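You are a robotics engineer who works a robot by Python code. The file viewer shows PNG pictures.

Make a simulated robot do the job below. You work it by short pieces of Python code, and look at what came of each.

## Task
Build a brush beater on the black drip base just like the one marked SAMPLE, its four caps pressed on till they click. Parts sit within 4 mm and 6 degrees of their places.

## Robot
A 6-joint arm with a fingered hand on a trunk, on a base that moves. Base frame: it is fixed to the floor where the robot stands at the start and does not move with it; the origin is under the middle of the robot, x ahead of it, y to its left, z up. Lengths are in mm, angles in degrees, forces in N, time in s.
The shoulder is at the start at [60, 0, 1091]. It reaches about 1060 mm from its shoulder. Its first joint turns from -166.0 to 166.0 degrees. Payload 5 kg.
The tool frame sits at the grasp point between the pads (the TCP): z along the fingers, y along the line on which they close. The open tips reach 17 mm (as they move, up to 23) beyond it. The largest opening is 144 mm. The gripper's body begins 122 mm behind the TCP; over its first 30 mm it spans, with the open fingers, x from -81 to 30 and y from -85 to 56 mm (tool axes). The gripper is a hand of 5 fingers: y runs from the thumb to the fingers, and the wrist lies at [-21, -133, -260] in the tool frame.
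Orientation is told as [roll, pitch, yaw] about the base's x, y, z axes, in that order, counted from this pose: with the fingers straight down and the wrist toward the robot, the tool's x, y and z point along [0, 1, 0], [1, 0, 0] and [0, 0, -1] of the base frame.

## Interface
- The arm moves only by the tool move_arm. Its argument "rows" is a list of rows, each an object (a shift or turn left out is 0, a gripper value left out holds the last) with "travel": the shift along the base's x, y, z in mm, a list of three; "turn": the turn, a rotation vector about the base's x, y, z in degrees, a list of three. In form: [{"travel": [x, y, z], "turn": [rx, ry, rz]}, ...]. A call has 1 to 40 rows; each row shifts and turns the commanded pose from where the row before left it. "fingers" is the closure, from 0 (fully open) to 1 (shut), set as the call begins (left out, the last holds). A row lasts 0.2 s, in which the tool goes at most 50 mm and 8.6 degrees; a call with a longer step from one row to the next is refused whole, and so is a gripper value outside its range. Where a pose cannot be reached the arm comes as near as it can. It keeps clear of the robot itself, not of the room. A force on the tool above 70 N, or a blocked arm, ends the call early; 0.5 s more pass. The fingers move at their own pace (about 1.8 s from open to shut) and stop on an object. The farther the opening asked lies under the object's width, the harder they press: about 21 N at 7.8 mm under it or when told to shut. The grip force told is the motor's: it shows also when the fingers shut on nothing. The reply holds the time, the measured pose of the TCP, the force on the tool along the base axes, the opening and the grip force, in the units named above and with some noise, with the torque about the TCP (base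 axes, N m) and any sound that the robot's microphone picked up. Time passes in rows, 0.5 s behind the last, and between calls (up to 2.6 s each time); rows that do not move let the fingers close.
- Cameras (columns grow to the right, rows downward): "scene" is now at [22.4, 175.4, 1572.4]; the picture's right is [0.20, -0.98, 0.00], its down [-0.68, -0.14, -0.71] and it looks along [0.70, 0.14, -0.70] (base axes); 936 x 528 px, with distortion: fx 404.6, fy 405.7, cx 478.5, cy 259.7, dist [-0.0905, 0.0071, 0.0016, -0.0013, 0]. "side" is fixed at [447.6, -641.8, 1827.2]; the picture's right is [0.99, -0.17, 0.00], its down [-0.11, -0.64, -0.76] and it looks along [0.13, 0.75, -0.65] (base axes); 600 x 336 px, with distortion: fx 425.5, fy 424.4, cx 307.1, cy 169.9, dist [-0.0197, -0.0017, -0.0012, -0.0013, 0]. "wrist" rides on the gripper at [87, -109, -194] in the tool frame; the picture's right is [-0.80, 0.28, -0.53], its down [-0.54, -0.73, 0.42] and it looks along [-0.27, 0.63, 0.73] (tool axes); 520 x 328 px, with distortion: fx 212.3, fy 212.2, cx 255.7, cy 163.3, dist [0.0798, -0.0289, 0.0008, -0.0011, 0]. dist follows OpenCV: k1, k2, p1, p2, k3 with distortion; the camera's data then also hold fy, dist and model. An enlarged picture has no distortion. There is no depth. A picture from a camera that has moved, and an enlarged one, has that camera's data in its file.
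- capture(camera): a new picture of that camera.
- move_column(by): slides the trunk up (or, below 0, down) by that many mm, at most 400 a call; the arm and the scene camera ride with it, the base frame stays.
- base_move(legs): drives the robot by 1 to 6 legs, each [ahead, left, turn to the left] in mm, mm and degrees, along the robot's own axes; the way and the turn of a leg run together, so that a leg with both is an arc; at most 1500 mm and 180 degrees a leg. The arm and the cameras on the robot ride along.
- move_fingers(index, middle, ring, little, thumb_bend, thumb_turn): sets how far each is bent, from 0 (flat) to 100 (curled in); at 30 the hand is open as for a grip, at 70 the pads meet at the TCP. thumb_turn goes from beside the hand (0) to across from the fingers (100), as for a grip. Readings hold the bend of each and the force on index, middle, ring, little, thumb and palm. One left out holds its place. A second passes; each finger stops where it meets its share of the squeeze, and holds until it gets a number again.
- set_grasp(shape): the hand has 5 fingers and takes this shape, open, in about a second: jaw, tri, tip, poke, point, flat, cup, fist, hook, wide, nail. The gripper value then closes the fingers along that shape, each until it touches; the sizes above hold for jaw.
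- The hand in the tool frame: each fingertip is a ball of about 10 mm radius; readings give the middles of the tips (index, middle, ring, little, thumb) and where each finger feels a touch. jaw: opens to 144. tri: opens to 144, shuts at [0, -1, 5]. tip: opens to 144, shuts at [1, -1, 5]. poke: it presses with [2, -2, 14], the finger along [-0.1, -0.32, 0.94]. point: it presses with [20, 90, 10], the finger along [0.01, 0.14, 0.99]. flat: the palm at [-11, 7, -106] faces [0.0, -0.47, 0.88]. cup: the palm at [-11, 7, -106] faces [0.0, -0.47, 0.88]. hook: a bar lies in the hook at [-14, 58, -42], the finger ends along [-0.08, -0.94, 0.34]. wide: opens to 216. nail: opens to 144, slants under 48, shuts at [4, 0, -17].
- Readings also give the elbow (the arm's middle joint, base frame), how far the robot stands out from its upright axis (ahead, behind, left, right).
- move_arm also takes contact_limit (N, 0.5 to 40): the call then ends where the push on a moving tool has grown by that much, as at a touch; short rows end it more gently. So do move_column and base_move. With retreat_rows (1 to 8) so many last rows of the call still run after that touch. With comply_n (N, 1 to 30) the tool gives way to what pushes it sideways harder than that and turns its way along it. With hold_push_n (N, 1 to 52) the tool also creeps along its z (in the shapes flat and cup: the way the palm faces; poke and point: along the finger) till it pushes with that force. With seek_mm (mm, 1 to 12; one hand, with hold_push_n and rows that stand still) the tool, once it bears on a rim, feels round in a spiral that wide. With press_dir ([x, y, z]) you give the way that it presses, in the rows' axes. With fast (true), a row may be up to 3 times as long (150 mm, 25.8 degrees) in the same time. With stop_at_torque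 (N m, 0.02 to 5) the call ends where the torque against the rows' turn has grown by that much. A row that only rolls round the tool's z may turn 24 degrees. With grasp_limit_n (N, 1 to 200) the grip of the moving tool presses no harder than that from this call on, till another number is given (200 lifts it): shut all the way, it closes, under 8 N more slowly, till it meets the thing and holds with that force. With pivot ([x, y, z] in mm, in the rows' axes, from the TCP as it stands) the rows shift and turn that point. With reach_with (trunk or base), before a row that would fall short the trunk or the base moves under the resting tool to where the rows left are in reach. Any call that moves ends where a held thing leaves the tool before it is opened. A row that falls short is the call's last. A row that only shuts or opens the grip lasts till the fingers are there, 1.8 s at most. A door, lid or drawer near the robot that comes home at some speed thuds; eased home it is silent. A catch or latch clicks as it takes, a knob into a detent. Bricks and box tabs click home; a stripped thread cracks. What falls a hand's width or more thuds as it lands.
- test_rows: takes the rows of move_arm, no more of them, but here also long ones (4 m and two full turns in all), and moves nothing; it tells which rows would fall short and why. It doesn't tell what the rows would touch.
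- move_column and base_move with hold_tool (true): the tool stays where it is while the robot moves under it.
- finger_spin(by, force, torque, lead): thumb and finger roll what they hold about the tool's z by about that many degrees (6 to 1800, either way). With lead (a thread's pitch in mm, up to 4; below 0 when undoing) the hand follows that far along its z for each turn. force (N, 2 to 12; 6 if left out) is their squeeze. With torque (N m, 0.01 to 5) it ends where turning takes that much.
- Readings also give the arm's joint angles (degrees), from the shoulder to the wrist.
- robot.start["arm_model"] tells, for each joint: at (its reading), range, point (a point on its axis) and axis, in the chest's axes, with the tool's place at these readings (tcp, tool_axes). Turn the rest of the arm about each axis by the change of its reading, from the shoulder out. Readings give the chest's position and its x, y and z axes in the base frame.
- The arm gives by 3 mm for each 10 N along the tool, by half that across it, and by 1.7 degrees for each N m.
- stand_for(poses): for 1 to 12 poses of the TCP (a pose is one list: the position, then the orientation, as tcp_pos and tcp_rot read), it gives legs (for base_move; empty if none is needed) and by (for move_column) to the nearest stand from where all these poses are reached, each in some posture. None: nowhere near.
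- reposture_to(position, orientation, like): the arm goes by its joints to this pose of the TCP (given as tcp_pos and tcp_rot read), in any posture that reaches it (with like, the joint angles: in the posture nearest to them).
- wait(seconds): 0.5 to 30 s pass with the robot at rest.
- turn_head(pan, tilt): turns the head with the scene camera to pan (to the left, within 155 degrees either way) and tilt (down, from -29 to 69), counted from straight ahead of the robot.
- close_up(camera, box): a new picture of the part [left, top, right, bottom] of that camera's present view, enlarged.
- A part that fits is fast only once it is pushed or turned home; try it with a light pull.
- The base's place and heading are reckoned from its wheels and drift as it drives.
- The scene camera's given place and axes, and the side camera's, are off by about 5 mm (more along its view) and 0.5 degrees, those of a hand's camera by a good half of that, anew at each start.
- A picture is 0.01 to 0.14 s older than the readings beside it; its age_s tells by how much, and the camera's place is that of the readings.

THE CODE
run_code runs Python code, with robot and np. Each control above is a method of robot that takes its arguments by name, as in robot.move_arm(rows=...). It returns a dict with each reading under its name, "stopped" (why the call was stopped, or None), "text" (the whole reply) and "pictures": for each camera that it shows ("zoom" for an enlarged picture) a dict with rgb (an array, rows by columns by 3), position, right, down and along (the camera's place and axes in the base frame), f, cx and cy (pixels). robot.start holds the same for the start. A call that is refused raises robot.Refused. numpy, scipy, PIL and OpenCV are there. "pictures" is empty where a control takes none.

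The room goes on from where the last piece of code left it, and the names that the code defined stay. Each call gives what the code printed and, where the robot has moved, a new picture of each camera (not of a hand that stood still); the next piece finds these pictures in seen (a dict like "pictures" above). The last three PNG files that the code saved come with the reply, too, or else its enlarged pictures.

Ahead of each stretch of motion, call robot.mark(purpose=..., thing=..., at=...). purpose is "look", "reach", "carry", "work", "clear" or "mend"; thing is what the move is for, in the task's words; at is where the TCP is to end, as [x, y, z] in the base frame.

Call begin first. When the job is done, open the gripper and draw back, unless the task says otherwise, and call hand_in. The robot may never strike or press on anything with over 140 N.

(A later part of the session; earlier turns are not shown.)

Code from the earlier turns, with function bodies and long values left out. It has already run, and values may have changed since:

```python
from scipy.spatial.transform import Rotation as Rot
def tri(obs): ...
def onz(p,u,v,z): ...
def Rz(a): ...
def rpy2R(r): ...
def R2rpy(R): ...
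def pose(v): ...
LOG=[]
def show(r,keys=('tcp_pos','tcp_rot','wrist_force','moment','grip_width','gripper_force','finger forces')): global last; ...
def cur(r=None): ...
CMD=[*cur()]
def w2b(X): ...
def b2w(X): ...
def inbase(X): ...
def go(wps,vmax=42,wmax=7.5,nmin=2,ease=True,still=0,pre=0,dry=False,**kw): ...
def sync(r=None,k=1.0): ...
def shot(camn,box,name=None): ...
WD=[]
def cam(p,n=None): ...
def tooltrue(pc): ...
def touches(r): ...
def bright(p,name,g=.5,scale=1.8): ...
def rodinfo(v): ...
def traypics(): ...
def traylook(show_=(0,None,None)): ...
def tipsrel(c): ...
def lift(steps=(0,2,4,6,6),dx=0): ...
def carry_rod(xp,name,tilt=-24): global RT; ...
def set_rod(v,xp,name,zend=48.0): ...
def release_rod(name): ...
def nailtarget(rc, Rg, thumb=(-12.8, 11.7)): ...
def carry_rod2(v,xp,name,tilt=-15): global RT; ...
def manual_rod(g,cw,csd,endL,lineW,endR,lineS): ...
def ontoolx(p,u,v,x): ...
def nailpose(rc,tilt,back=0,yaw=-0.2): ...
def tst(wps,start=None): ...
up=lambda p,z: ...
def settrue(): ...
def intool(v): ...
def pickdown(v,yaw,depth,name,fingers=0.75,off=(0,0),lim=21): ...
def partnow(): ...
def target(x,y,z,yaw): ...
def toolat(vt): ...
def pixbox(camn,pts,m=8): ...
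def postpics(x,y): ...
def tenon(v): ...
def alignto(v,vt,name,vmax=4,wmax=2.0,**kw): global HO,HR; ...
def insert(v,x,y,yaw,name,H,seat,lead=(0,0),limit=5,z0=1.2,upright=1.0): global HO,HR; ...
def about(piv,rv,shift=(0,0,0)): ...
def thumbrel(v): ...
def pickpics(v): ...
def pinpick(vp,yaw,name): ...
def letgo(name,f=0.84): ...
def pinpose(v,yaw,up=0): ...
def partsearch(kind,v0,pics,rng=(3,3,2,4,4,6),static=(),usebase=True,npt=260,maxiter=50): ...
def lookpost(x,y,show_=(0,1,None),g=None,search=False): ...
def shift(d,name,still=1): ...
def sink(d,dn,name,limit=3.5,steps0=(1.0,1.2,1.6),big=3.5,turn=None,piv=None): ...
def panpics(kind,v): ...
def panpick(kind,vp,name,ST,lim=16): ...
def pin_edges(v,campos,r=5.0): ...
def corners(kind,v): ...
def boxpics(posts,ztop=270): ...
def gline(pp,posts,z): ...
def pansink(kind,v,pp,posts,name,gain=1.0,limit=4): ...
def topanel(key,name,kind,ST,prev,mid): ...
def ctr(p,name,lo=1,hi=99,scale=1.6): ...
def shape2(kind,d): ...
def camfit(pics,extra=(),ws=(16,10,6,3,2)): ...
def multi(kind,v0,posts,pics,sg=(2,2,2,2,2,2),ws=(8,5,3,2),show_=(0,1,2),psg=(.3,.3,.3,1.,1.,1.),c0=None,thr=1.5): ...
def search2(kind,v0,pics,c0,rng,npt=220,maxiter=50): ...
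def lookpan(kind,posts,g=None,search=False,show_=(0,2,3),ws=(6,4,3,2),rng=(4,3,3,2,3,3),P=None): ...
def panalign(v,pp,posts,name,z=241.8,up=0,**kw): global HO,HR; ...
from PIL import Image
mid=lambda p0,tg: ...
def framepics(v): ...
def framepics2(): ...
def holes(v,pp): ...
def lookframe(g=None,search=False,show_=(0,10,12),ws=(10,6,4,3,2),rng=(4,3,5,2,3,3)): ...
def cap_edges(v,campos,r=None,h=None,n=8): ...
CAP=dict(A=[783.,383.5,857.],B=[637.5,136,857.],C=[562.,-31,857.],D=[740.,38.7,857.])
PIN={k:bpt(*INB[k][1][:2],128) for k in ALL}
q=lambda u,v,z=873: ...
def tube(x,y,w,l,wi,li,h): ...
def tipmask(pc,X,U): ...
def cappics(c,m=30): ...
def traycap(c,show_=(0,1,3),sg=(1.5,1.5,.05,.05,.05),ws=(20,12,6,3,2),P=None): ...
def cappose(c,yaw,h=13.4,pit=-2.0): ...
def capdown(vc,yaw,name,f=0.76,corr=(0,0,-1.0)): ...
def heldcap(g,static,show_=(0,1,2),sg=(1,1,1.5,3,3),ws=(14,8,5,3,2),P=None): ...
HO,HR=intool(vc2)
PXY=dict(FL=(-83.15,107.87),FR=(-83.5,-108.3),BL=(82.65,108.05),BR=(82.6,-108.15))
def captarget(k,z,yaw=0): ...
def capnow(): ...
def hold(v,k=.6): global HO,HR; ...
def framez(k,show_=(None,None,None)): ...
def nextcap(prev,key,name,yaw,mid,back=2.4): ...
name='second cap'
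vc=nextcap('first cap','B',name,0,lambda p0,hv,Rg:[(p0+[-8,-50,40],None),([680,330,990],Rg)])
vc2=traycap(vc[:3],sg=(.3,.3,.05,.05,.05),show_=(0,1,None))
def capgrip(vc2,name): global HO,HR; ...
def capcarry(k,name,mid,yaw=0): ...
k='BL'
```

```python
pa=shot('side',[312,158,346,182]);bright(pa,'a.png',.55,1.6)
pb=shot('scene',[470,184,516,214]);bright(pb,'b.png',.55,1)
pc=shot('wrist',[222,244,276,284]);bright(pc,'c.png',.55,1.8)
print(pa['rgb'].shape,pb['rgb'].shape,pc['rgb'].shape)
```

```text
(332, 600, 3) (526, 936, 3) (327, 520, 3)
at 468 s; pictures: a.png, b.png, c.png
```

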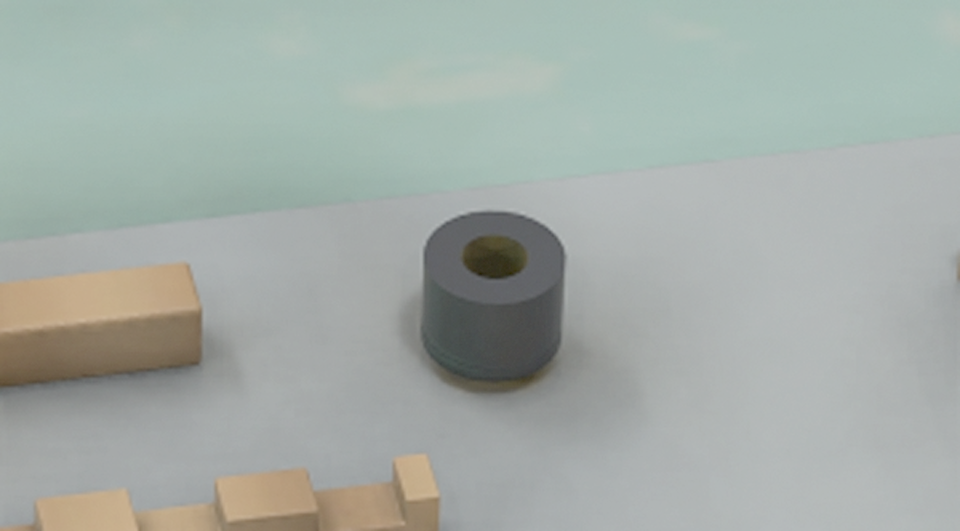

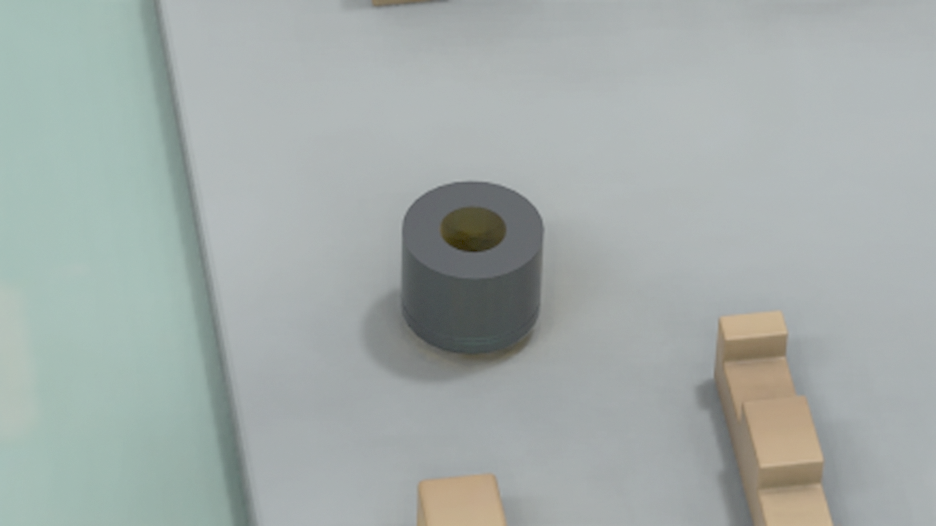

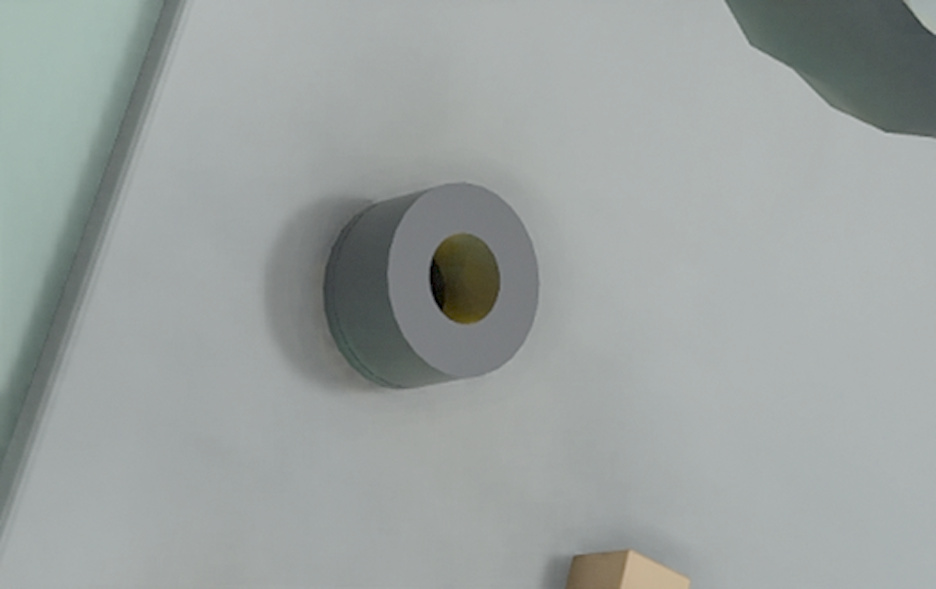

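```python
for i,r in enumerate(LOG):
    if r.get('shape')=='tip' and r.get('gripper_force',0)>2 and r['time_s']>225:
        f=r['fingertips'];tc=touches(r);print(i,r['time_s'],r['grip_width'],r['gripper_force'],r['finger forces'][0],r['finger forces'][4],f[0],f[4],tc and (tc[0],tc[4]))
op=np.array([[r['fingertips'][0],r['fingertips'][4]] for r in LOG if r.get('shape')=='tip' and r.get('gripper_force',9)<.5 and 15<r['grip_width']<55]);print(len(op),op.mean(0),op.std(0))
ca,cb,cc=cam(pa),cam(pb),cam(pc)
print(tri([(ca,495/1.6,257/1.6),(cb,473,229),(cc,465/1.8,279/1.8)]))
```

```text
122 253.5 5.5 9.9 9.8 9.4 [2.2, 10.9, 5.3] [0.9, -13.4, 3.7] (array([2.1, 4.1, 6. ]), array([ 1.5, -6.8,  4.1]))
123 255.0 3.8 10.0 9.5 9.5 [2.2, 10.9, 5.3] [0.9, -13.4, 3.7] (array([1.8, 4.3, 5.9]), array([ 1.9, -7.1,  3.5]))
124 260.3 3.8 9.9 9.1 9.2 [2.2, 10.9, 5.3] [0.9, -13.4, 3.7] (array([2.8, 3.6, 5.8]), array([ 2.4, -5.4,  3.8]))
125 261.0 3.8 10.1 9.2 9.2 [2.2, 10.9, 5.3] [0.9, -13.4, 3.7] (array([2.7, 4. , 5.5]), array([ 2. , -5.7,  4.4]))
126 263.5 4.1 9.7 9.6 9.4 [2.2, 10.9, 5.3] [0.9, -13.4, 3.7] (array([3.1, 4.1, 5.9]), array([ 2.2, -4.9,  4.3]))
130 273.5 2.3 9.6 9.4 9.3 [2.0, 10.6, 6.3] [0.6, -15.1, 3.7] (array([1.7, 3.8, 6.5]), array([ 2.2, -6.6,  4. ]))
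131 275.5 2.4 9.9 9.5 9.5 [2.0, 10.6, 6.3] [0.6, -15.1, 3.7] (array([2.1, 2.9, 6. ]), array([ 2.4, -7.3,  4.1]))
132 280.2 2.9 9.6 9.4 9.4 [2.0, 10.6, 6.3] [0.6, -15.1, 3.7] (array([3.1, 2.7, 6.2]), array([ 1.8, -6.5,  3.7]))
133 280.9 2.9 10.1 9.4 9.5 [2.0, 10.6, 6.3] [0.6, -15.1, 3.7] (array([2.7, 3.5, 5.6]), array([ 2.2, -7.2,  4. ]))
134 283.2 2.9 10.0 9.4 9.4 [2.0, 10.6, 6.3] [0.6, -15.1, 3.7] (array([2.8, 2.6, 6.4]), array([ 2.2, -7. ,  4.6]))
138 291.4 3.6 9.8 10.2 9.9 [2.0, 9.9, 5.6] [-0.2, -14.7, 3.7] (array([2.4, 3. , 6.7]), array([ 0.6, -5.9,  4.4]))
139 292.9 4.0 10.4 10.0 10.0 [2.0, 9.9, 5.6] [-0.2, -14.7, 3.7] (array([1.7, 3.2, 5.3]), array([ 0.5, -6.3,  4.3]))
140 297.4 3.3 5.0 3.9 4.1 [1.7, 11.0, 7.4] [1.1, -14.8, 3.4] (array([3.7, 3.6, 6.3]), array([ 3. , -5.6,  5.3]))
141 298.9 2.2 4.7 4.1 4.2 [2.0, 10.3, 6.0] [1.1, -15.5, 3.9] (array([3.8, 2.8, 5.6]), array([ 2.9, -7.2,  5. ]))
142 301.4 2.2 4.7 4.5 4.3 [2.0, 10.3, 6.0] [1.3, -15.0, 3.5] (array([4.4, 2.6, 6.6]), array([ 4.2, -5.7,  5.4]))
193 441.9 27.4 8.9 3.5 3.4 [1.9, 17.5, 4.1] [-0.2, -22.4, 3.6] (array([1. , 8.7, 4.2]), array([  1.3, -12. ,   2. ]))
194 443.6 14.9 10.0 10.6 11.0 [0.8, 17.0, 6.2] [0.3, -19.9, 4.0] (array([2.1, 9.8, 5.7]), array([  1.3, -11.9,   4.8]))
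195 445.1 15.5 10.3 10.3 10.4 [2.6, 16.7, 5.8] [0.3, -19.9, 4.0] (array([2.5, 9.5, 6.3]), array([  1.3, -11.7,   4.3]))
196 448.5 15.9 9.8 10.0 10.0 [1.4, 16.9, 6.3] [2.2, -19.7, 3.9] (array([2. , 9.8, 6. ]), array([ 1.6, -9.8,  4.9]))
197 451.4 16.0 9.9 10.1 15.0 [1.1, 17.8, 5.7] [1.3, -18.6, 4.2] (array([ 2.2, 11. ,  5.8]), array([  1.6, -14.3,   6.7]))
198 452.5 16.0 10.4 9.8 10.3 [1.1, 17.8, 5.7] [1.7, -19.9, 3.9] (array([ 2.1, 10.3,  5.8]), array([  0.8, -11.2,   4.7]))
199 453.8 14.4 8.1 8.9 8.9 [1.1, 17.8, 5.7] [-0.4, -19.3, 3.5] (array([ 2. , 11.2,  5.6]), array([  1.5, -10.2,   5.2]))
200 454.5 15.7 4.8 4.7 5.2 [1.1, 17.8, 5.7] [-0.9, -20.6, 4.3] (array([ 1.4, 11.6,  6.1]), array([  1.2, -10.5,   4.7]))
204 464.3 17.1 4.1 5.2 6.4 [0.4, 18.6, 6.5] [-0.2, -19.3, 3.6] (array([2.7, 9.9, 5.7]), array([  2.9, -12.6,   7.7]))
20 [[  0.39  24.84   6.17]
 [ -0.1  -26.14   4.28]] [[0.61 5.32 0.52]
 [0.28 5.64 0.56]]
(array([710.91, 423.05, 875.83]), array([0.12, 0.39, 0.46]))
at 468 s; pictures: none, as the robot has not moved
```

```python
t,R=cur(last);loc=[b2w(t+R@[a,b,c]) for a in(-85,35) for b in(-70,80) for c in(-125,20)]
pa=shot('side',pixbox('side',loc,0));bright(pa,'a.png',.5,1.6);pb=shot('scene',pixbox('scene',loc,0));bright(pb,'b.png',.5,1)
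pc=shot('side',[280,160,345,196]);bright(pc,'c.png',.8,1.6)
print(pa['rgb'].shape,pb['rgb'].shape,last['fingertips'])
```

```text
(332, 600, 3) (526, 936, 3) [[2.7, 11.4, 6.5], [-13.1, -5.9, -66.7], [-35.4, -9.8, -79.3], [-50.3, -11.2, -88.1], [-0.1, -12.0, 4.2]]
at 468 s; pictures: a.png, b.png, c.png
```

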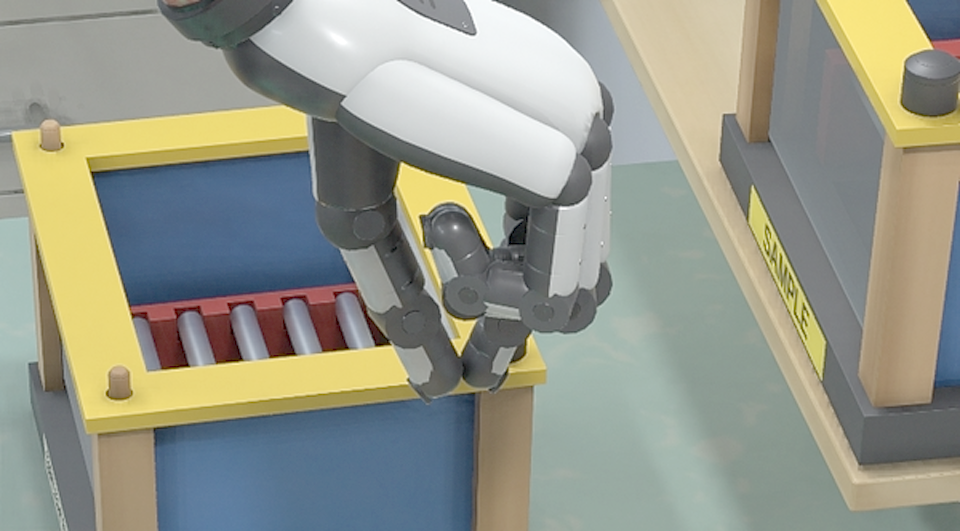

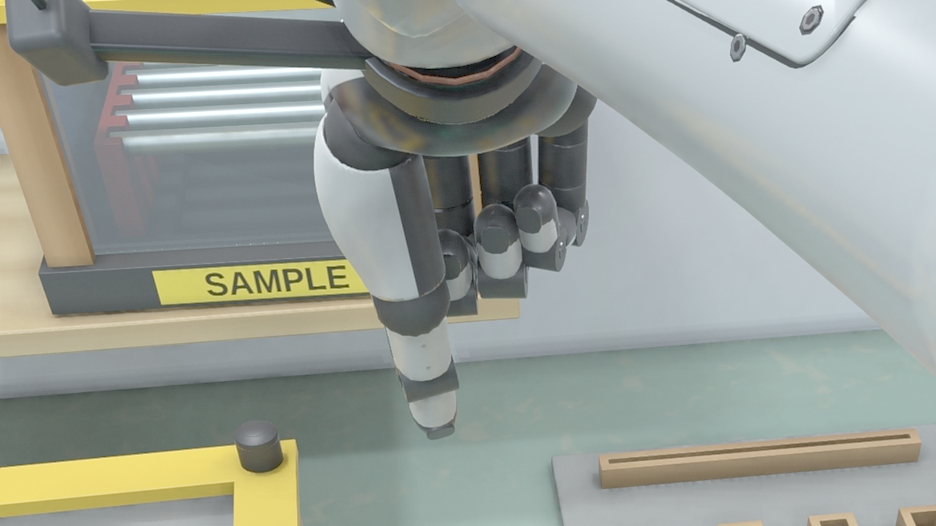

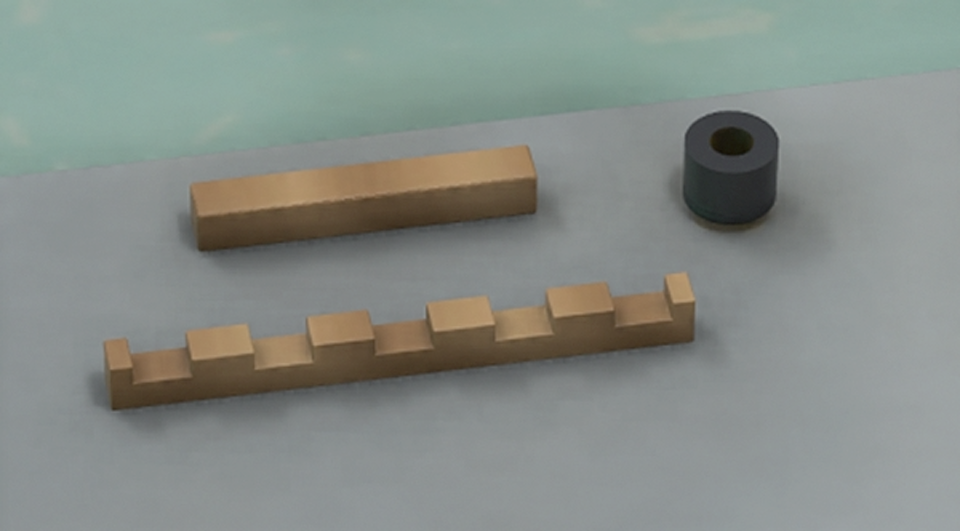

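```python
ca,cb,cc=cam(pa),cam(pb),cam(pc);tw=b2w(t)
for nm,ua,ub in(('little DIP',(464,295),(562,250)),('little PIP',(544,312),(582,220))):
    X,e=tri([(ca,ua[0]/1.6,ua[1]/1.6),(cb,*ub)]);print(nm,(X-tw)@R,e)
for nm,u,z in(('cradle end bottom',(694,341),857),('cradle end top',(694,301),870.2),('cradle end top back',(687,273),870.2),('spacer end bottom',(537,212),857),('spacer top back',(529,146),869.5),('spacer top front',(537,176),869.5)): print(nm,onz(cc,u[0]/1.6,u[1]/1.6,z))
PC=np.array([.2,-1.2,5.0])
def rolled(c,rho,yaw=0):
    """tool pose (base frame) with the pinch's middle at world point c, the pinch line level along x, rolled by rho about it"""
    R=Rz(yaw)@Rot.from_euler('x',rho,degrees=True).as_matrix()@rpy2R([0,-3,0]);return w2b(np.array(c,float))-R@PC,R
F=np.array([710.9,423.05,871.0]);L=np.array([890.5,232,883.4]);up_=np.array([0,0,30.])
for a,b in((42,-48),(40,-50),(45,-45)):
    print(a,b,end=' ');tst([rolled(F+up_*2,a),rolled(F,a),rolled(F+up_*2,a),rolled((F+L)/2+up_*2,0),rolled(L+up_,b),rolled(L,b),rolled(L,0),rolled(L,a),rolled(L+up_,a),rolled([760,330,1020],10),rolled([660,520,1080],-20),rolled([600,760,1080],b),rolled(PIN['FL']+[0,0,40],b),rolled(PIN['FL']+[0,0,10],b)])
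```

```text
little DIP [-62.33  -8.29 -66.31] [0.24 0.24]
little PIP [-74.5   19.87 -62.78] [0.68 0.68]
cradle end bottom [692.85 378.1  857.  ]
cradle end top [692.24 377.23 870.2 ]
cradle end top back [692.65 386.73 870.2 ]
spacer end bottom [666.09 427.74 857.  ]
spacer top back [665.81 436.97 869.5 ]
spacer top front [665.62 426.25 869.5 ]
42 -48 every row is in reach
40 -50 every row is in reach
45 -45 every row is in reach
at 468 s; pictures: scene, wrist, side
```

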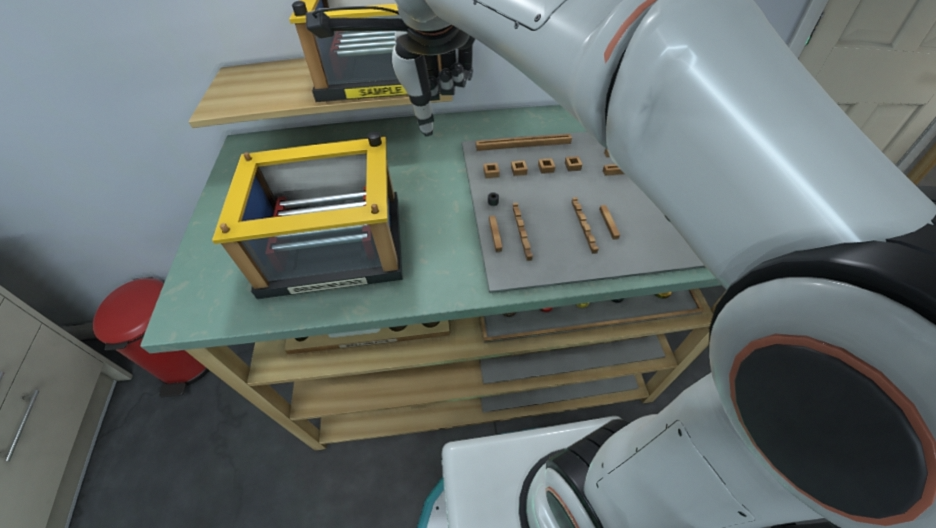

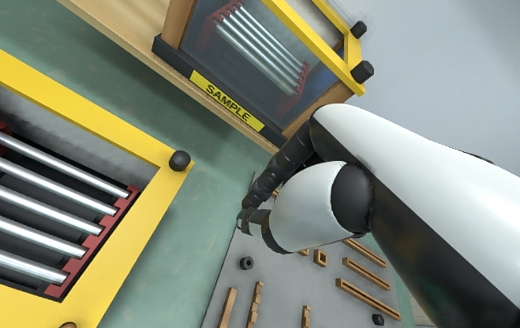

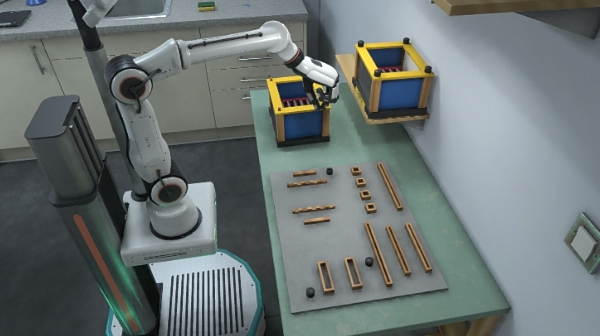

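```python
name='second cap';sync(last,1)
hv,Rg=rolled(F+[0,0,26],40);p0=CMD[0].copy()
robot.mark(purpose='mend',thing=name,at=hv.tolist())
r=go([(hv+[0,10,40],rolled(F,34)[1]),(hv,Rg)],vmax=36,wmax=6.5,fingers=0.755,still=1);print(r['fingertips'][0],r['fingertips'][4])
vc=traycap([710.9,423.05,859.6],sg=(2,2,.3,.05,.05),show_=(0,1,2))
```

```text
t 470.3 stop: None tcp_pos=[716.0, 417.5, 901.4] tcp_rot=[40.2, -2.4, -2.2] wrist_force=[-1.1, 0.7, -0.5] moment=[-0.01, -0.01, 0.04] grip_width=36.1 gripper_force=0.1 finger forces=[0.0, 0.0, 0.0, 0.0, 0.0, 0.0]
   >> ["joints allow a turn about the tool's z of: [250.0, -80.0]"]
   cmd [716.92 419.18 900.83] [40.04 -2.3  -1.93] err [-0.43 -1.91  0.49] [ 0.13 -0.12 -0.23] rows 10
[1.6, 27.1, 4.7] [-0.1, -28.9, 4.8]
n [20, 67, 70, 27] med [0.12, 0.11, 0.21, 0.21]
cap [710.74 423.1  859.6   -0.     0.  ] sd [0.31 0.13 0.27 0.05 0.05] {'scene': array([-0.03,  0.19, -0.18, -0.  ,  0.02,  0.01]), 'side': array([-0.01, -0.  , -0.02, -0.01,  0.  ,  0.  ]), 'wrist': array([ 0.15, -0.34, -1.02, -0.03,  0.05, -0.02])}
tool [711.88 418.17 900.97] [711.71 419.07 900.89] [40.11 -2.37 -2.15] cap in tool [-22.86  -3.04  34.71]
at 470 s; pictures: scene, wrist, side, a.png, b.png, c.png
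```

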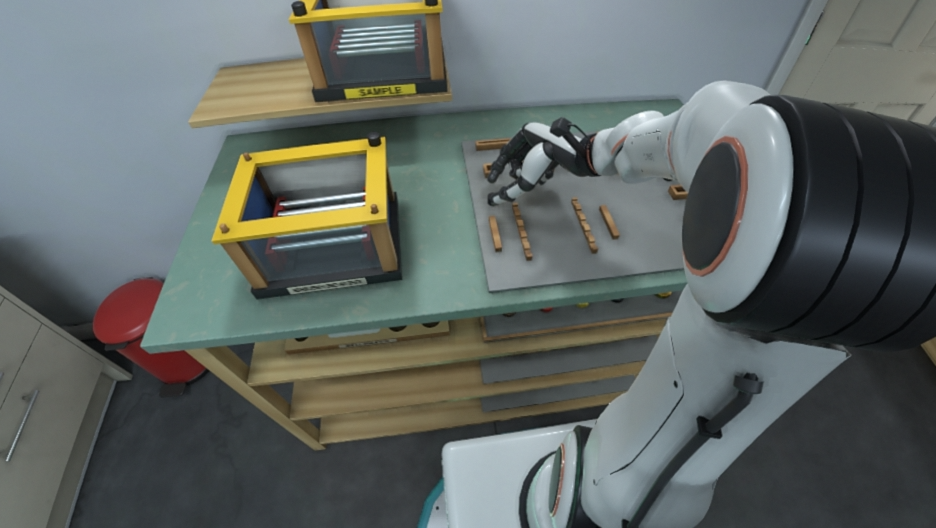

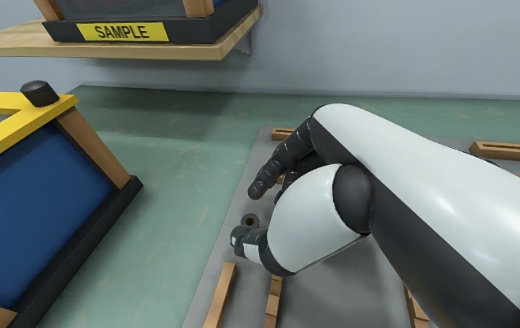

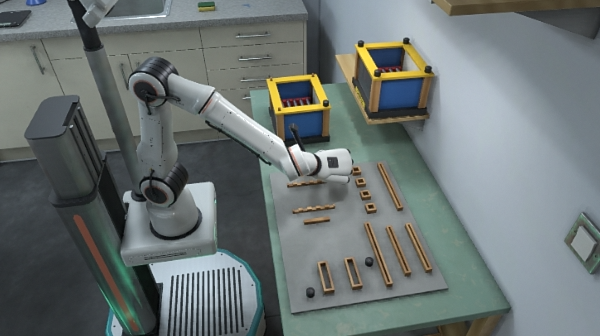

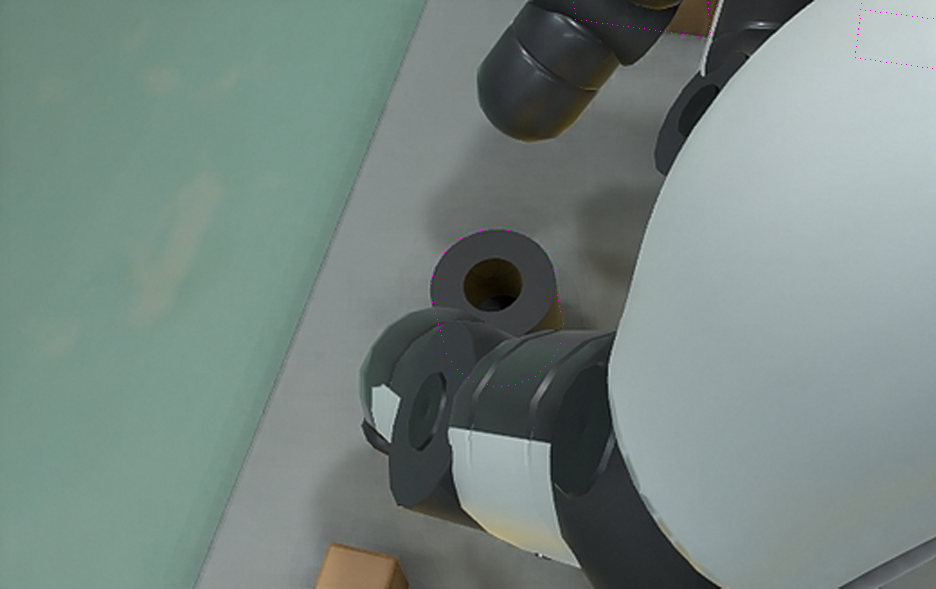

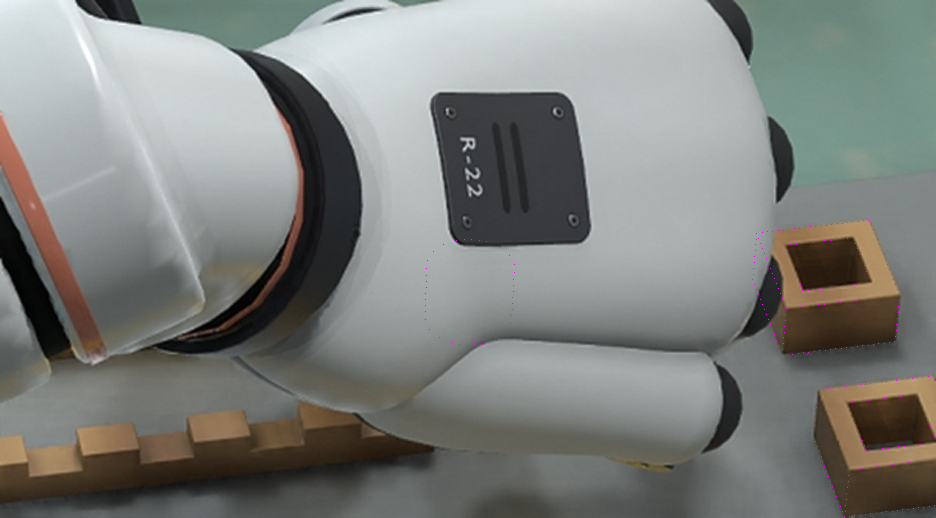

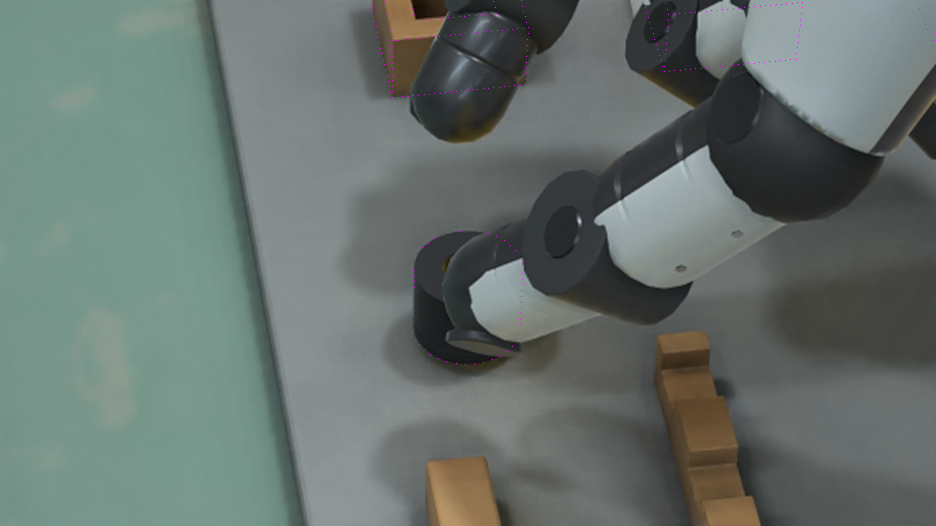

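```python
settrue();tg,Rg=rolled([vc[0],vc[1],870.2],40)
robot.mark(purpose='mend',thing=name,at=tg.tolist())
r=go([(tg+[0,0,14],Rg),(tg,Rg)],vmax=6,wmax=3,contact_limit=3.5);print(r['fingertips'][0],r['fingertips'][4])
vc2=traycap(vc[:3],sg=(.3,.3,.1,.05,.05),show_=(0,None,2))
t,R=tooltrue(WD[-1][1]);print('pinch middle',t+R@PC,'index',t+R@r['fingertips'][0],'thumb',t+R@r['fingertips'][4])
```

```text
t 472.4 stop: stopped in row 7: the force on the tool changed by as much as was asked; the commanded pose now lies on the row's line, as far along as the tool got tcp_pos=[715.8, 418.7, 875.7] tcp_rot=[40.1, -2.3, -1.7] wrist_force=[-0.1, 0.4, 2.7] moment=[0.05, 0.07, -0.03] grip_width=36.4 gripper_force=0.0 finger forces=[0.0, 0.0, 0.0, 0.0, 2.0, 0.0]
   >> ['touch: [-, -, -, -, [-8.5, -30.7, 15.8]]', "joints allow a turn about the tool's z of: [20.0, -80.0]", "stopped in row 7: the force on the tool changed by as much as was asked; the commanded pose now lies on the row's line, as far along as the tool got"]
   now [715.53 417.8  876.31] [40.14 -2.27 -1.69]
[1.6, 27.1, 4.7] [-0.1, -28.9, 4.8]
n [20, 47, 68, 72] med [0.25, 0.12, 0.2, 0.2]
cap [710.73 423.13 859.61  -0.     0.  ] sd [0.17 0.12 0.1  0.05 0.05] {'scene': array([-0.12,  0.2 , -0.18,  0.01,  0.01,  0.  ]), 'side': array([-0.01, -0.01, -0.02, -0.01,  0.  ,  0.01]), 'wrist': array([ 1.64,  1.1 , -1.1 , -0.01,  0.04,  0.01])}
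tool [711.67 419.62 876.62] [710.45 418.27 876.22] [40.17 -2.21 -1.68] cap in tool [-8.28 -1.7  15.2 ]
pinch middle [710.71 423.03 872.88] index [738.96 423.08 875.1 ] thumb [683.03 423.48 871.77]
at 472 s; pictures: scene, wrist, side, a.png, c.png
```

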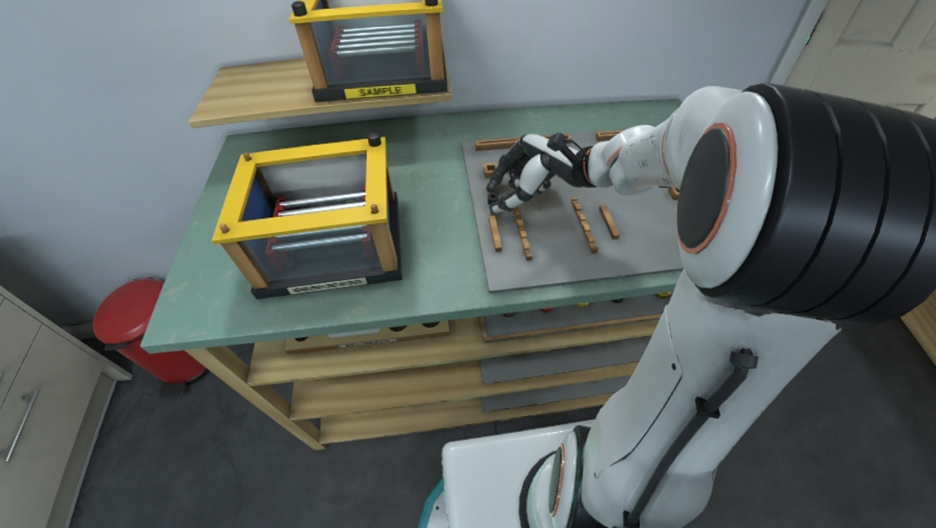

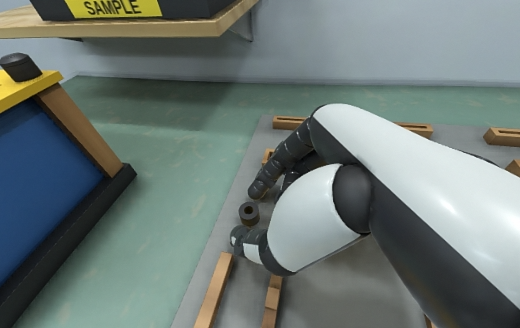

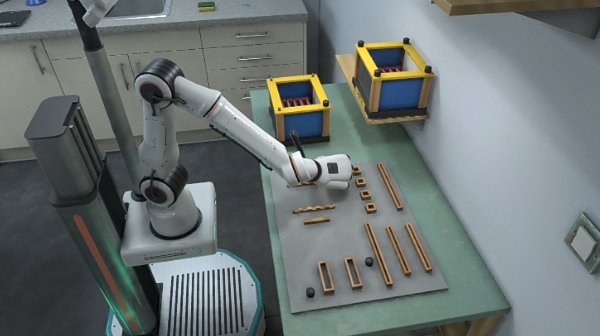

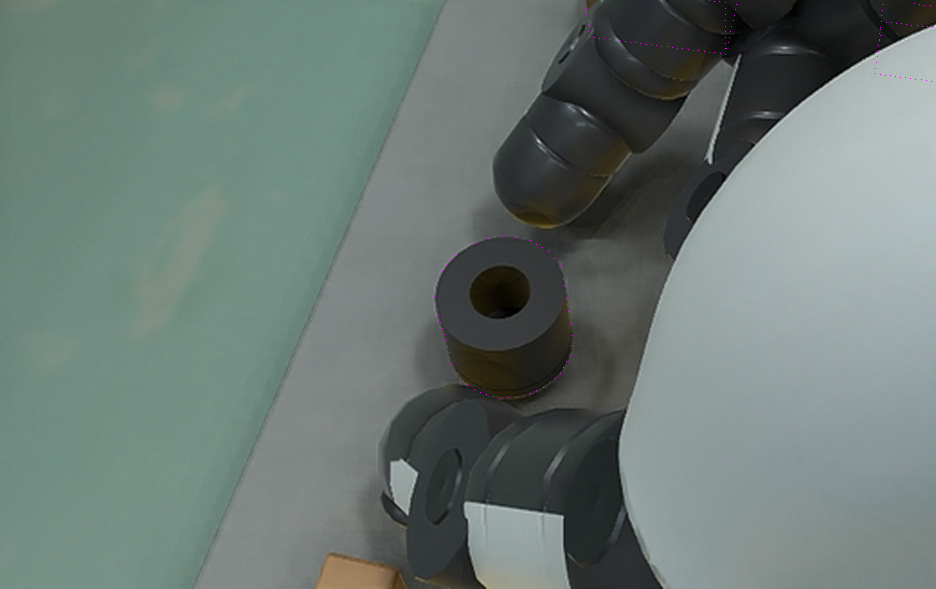

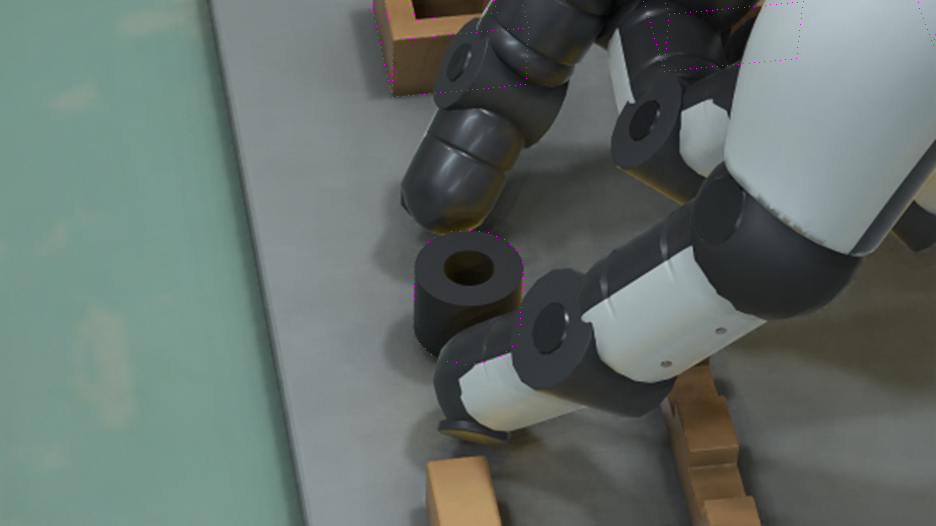

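```python
HO,HR=intool(vc2);settrue()
robot.mark(purpose='mend',thing=name,at=(CMD[0]+[0,0,12]).tolist())
r=show(robot.move_arm(rows=[dict(travel=[0,0,.8])]+[dict(travel=[0,0,0])]*6,fingers=1,grasp_limit_n=6));print(r['fingertips'][0],r['fingertips'][4])
tc=touches(r)
if tc and tc[0] is not None and tc[4] is not None:
    r=lift((2,3,4,3));
    vh=heldcap(partnow(),'tray',show_=(0,None,2))
    t,R=tooltrue(WD[-1][1]);a,Ra=pose(vh);print('in cap: index',(t+R@r['fingertips'][0]-a)@Ra,'thumb',(t+R@r['fingertips'][4]-a)@Ra,'middle',(t+R@PC-a)@Ra)
```

```text
t 474.6 stop: None tcp_pos=[716.3, 418.7, 876.1] tcp_rot=[40.1, -2.3, -1.7] wrist_force=[-0.2, -0.7, 0.8] moment=[-0.03, 0.01, 0.0] grip_width=21.6 gripper_force=3.4 finger forces=[2.4, 0.0, 0.1, 0.0, 2.4, 0.1]
   >> ['mean force: [-0.13, -0.04, 0.25]', 'touch: [[-0.3, 10.0, 4.3], -, -, -, [0.7, -11.1, 4.9]]', "joints allow a turn about the tool's z of: [250.0, -80.0]"]
[1.2, 19.0, 4.6] [0.2, -20.4, 3.1]
t 475.7 stop: None tcp_pos=[717.0, 419.6, 888.3] tcp_rot=[40.0, -2.5, -1.8] wrist_force=[0.9, -0.5, -0.6] moment=[0.01, -0.02, -0.03] grip_width=21.6 gripper_force=2.9 finger forces=[2.3, 0.0, 0.1, 0.0, 2.5, 0.0]
   >> ['touch: [[-0.5, 10.2, 3.9], -, -, -, [1.0, -11.2, 5.2]]', "joints allow a turn about the tool's z of: [250.0, -80.0]"]
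[[1.2, 19.0, 4.6], [-12.3, -4.4, -75.4], [-36.3, -9.5, -86.0], [-51.4, -9.5, -93.9], [0.2, -20.4, 3.1]]
n [24, 35, 79, 37] med [0.39, 0.21, 0.27, 0.23]
cap [711.1  422.91 872.36   0.47   0.95] sd [0.63 0.19 0.54 0.84 2.06] {'scene': array([ 0.02,  0.28, -0.17, -0.01,  0.02,  0.01]), 'side': array([-0.01,  0.02,  0.  ,  0.  ,  0.  ,  0.01]), 'wrist': array([-0.05,  0.02, -0.31, -0.03,  0.01, -0.02])}
in tool [-7.89 -2.15 14.11] axis [36.51  3.26]
in cap: index [20.39  0.29 14.31] thumb [-19.01  -0.21  12.58] middle [ 0.27  0.41 12.21]
at 476 s; pictures: scene, wrist, side, a.png, c.png
```

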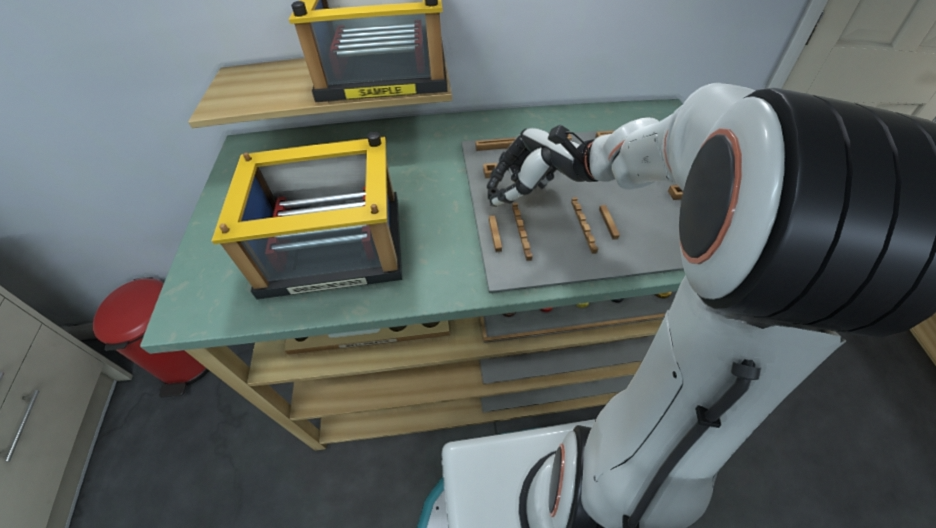

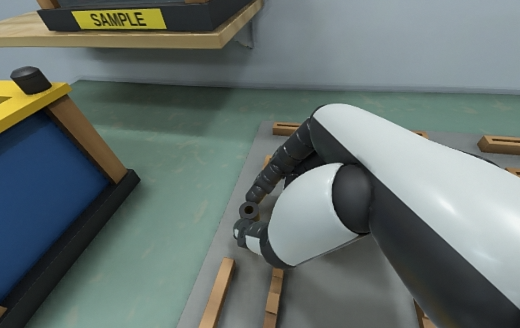

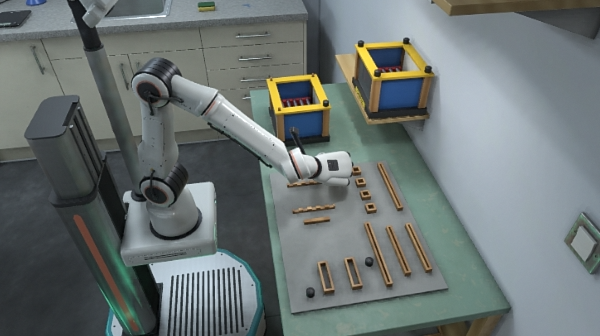

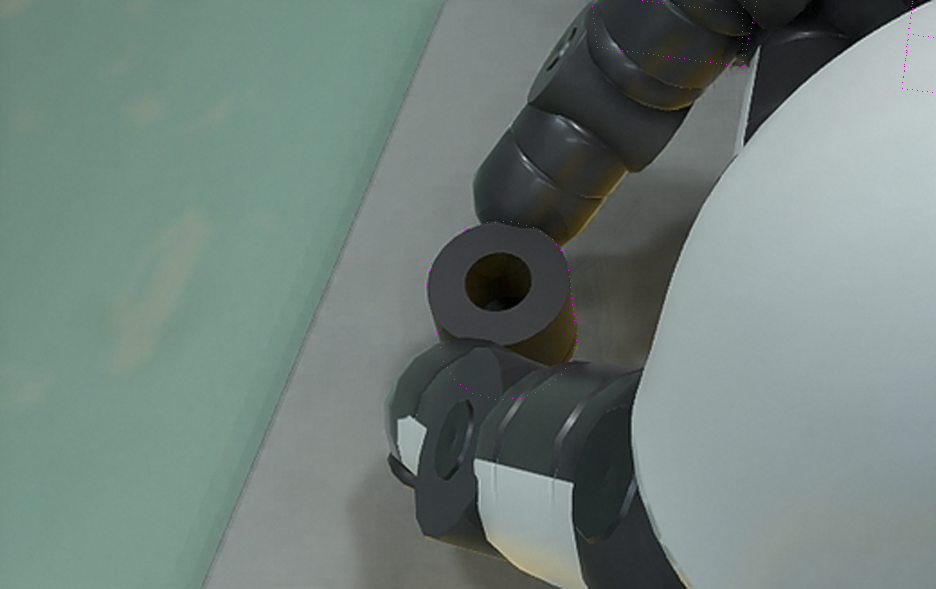

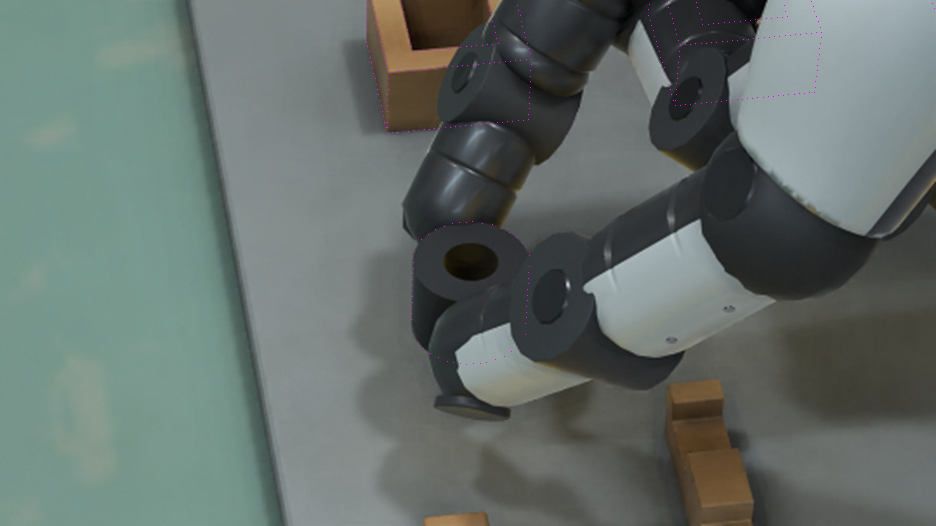

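```python
r=show(robot.move_arm(rows=[dict(travel=[0,0,0])]*4,fingers=1,grasp_limit_n=10));print(r['fingertips'][0],r['fingertips'][4])
def incap(vh,r):
    t,R=tooltrue(WD[-1][1]);a,Ra=pose(vh);print('in cap: index',(t+R@r['fingertips'][0]-a)@Ra,'thumb',(t+R@r['fingertips'][4]-a)@Ra,'middle',(t+R@PC-a)@Ra)
vh=heldcap(vh,'tray',show_=(0,None,2));incap(vh,r)
```

```text
t 476.6 stop: None tcp_pos=[716.7, 420.0, 888.6] tcp_rot=[40.1, -2.4, -1.7] wrist_force=[0.4, -0.1, 0.3] moment=[0.0, 0.01, 0.02] grip_width=20.8 gripper_force=4.4 finger forces=[3.2, 0.0, 0.1, 0.0, 3.2, 0.0]
   >> ['mean force: [-0.08, -0.03, 0.05]', 'touch: [[0.5, 11.0, 3.7], -, -, -, [1.4, -11.3, 5.3]]', "joints allow a turn about the tool's z of: [250.0, -80.0]"]
[1.2, 19.0, 4.6] [0.3, -20.2, 4.1]
n [21, 31, 80, 36] med [0.46, 0.15, 0.3, 0.2]
cap [711.63 423.14 871.85   0.71   2.04] sd [0.63 0.19 0.54 0.91 2.21] {'scene': array([-0.03,  0.08, -0.17, -0.03,  0.03,  0.04]), 'side': array([-0.02,  0.01, -0.  ,  0.  ,  0.  ,  0.01]), 'wrist': array([ 0.32, -0.41, -0.17, -0.03,  0.05, -0.04])}
in tool [-8.14 -1.64 15.06] axis [36.31  4.3 ]
in cap: index [19.54 -0.03 15.52] thumb [-19.55   0.15  12.39] middle [-0.54  0.07 13.06]
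at 477 s; pictures: scene, wrist, side, a.png, c.png
```

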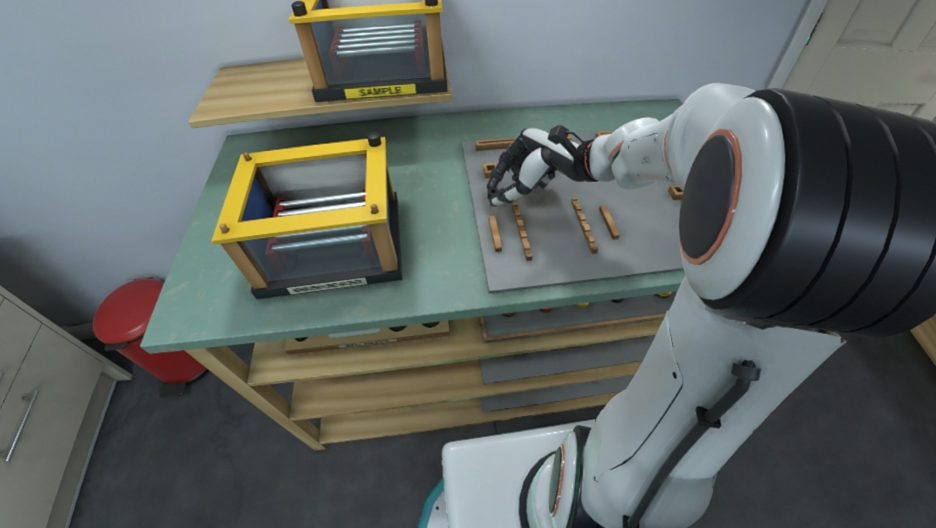

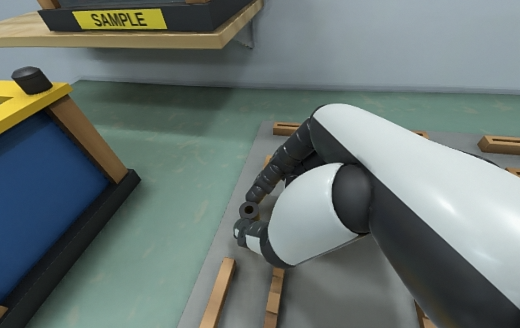

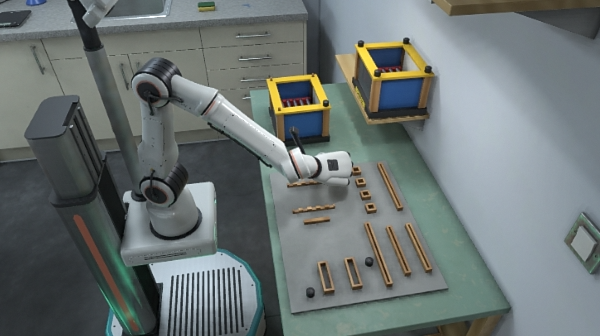

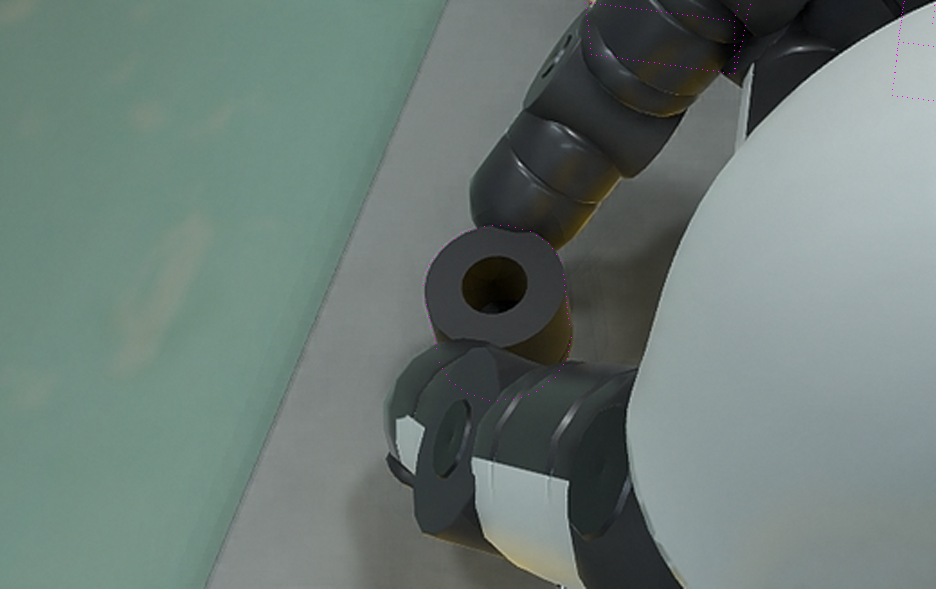

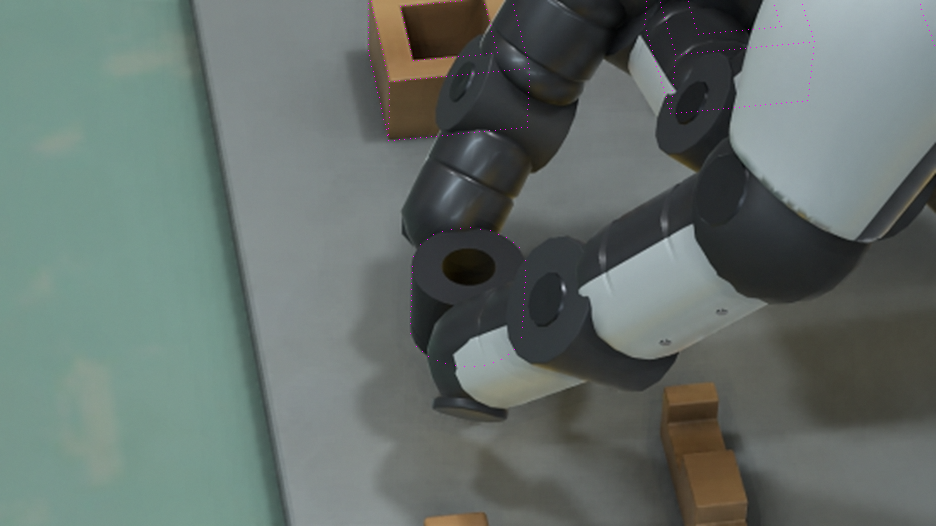

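```python
BX=[222,186,282,236]
q0=shot('wrist',BX);r=show(robot.wait(seconds=1.5));print(r['fingertips'][0],r['fingertips'][4]);q1=shot('wrist',BX)
def cmp2(q0,q1,n='c.png'):
    g=lambda q:(255*(np.asarray(q['rgb'])/255.)**.55).astype(np.uint8)
    a,b=g(q0),g(q1);d=np.dstack([a.mean(2),b.mean(2),b.mean(2)]).astype(np.uint8);Image.fromarray(np.hstack([a[:,90:430],b[:,90:430],d[:,90:430]])).resize((1530,490)).save(n)
vh=heldcap(vh,'tray',show_=(None,2,None));incap(vh,r);cmp2(q0,q1)
```

```text
t 478.1 stop: None tcp_pos=[716.7, 420.0, 888.6] tcp_rot=[40.1, -2.4, -1.7] wrist_force=[0.5, -0.1, 0.7] moment=[-0.03, -0.02, 0.01] grip_width=20.8 gripper_force=4.6 finger forces=[3.2, 0.0, 0.0, 0.1, 3.2, 0.1]
   >> ['mean force: [-0.01, 0.09, -0.15]', 'touch: [[0.1, 11.1, 4.0], -, -, -, [1.2, -11.4, 5.3]]']
[1.2, 19.0, 4.6] [0.3, -20.2, 4.1]
n [21, 45, 80, 35] med [0.58, 0.1, 0.29, 0.21]
cap [711.26 423.18 872.27   0.27   1.16] sd [0.66 0.2  0.57 0.91 2.14] {'scene': array([ 0.03,  0.22, -0.17, -0.02,  0.03,  0.02]), 'side': array([-0.02, -0.01, -0.03, -0.01,  0.01,  0.01]), 'wrist': array([ 0.19, -0.04, -0.82, -0.01, -0.02,  0.02])}
in tool [-7.99 -2.01 13.98] axis [36.69  3.48]
in cap: index [20.2   0.42 14.34] thumb [-18.93   0.59  11.77] middle [ 0.09  0.51 12.17]
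at 478 s; pictures: scene, wrist, side, b.png, c.png
```

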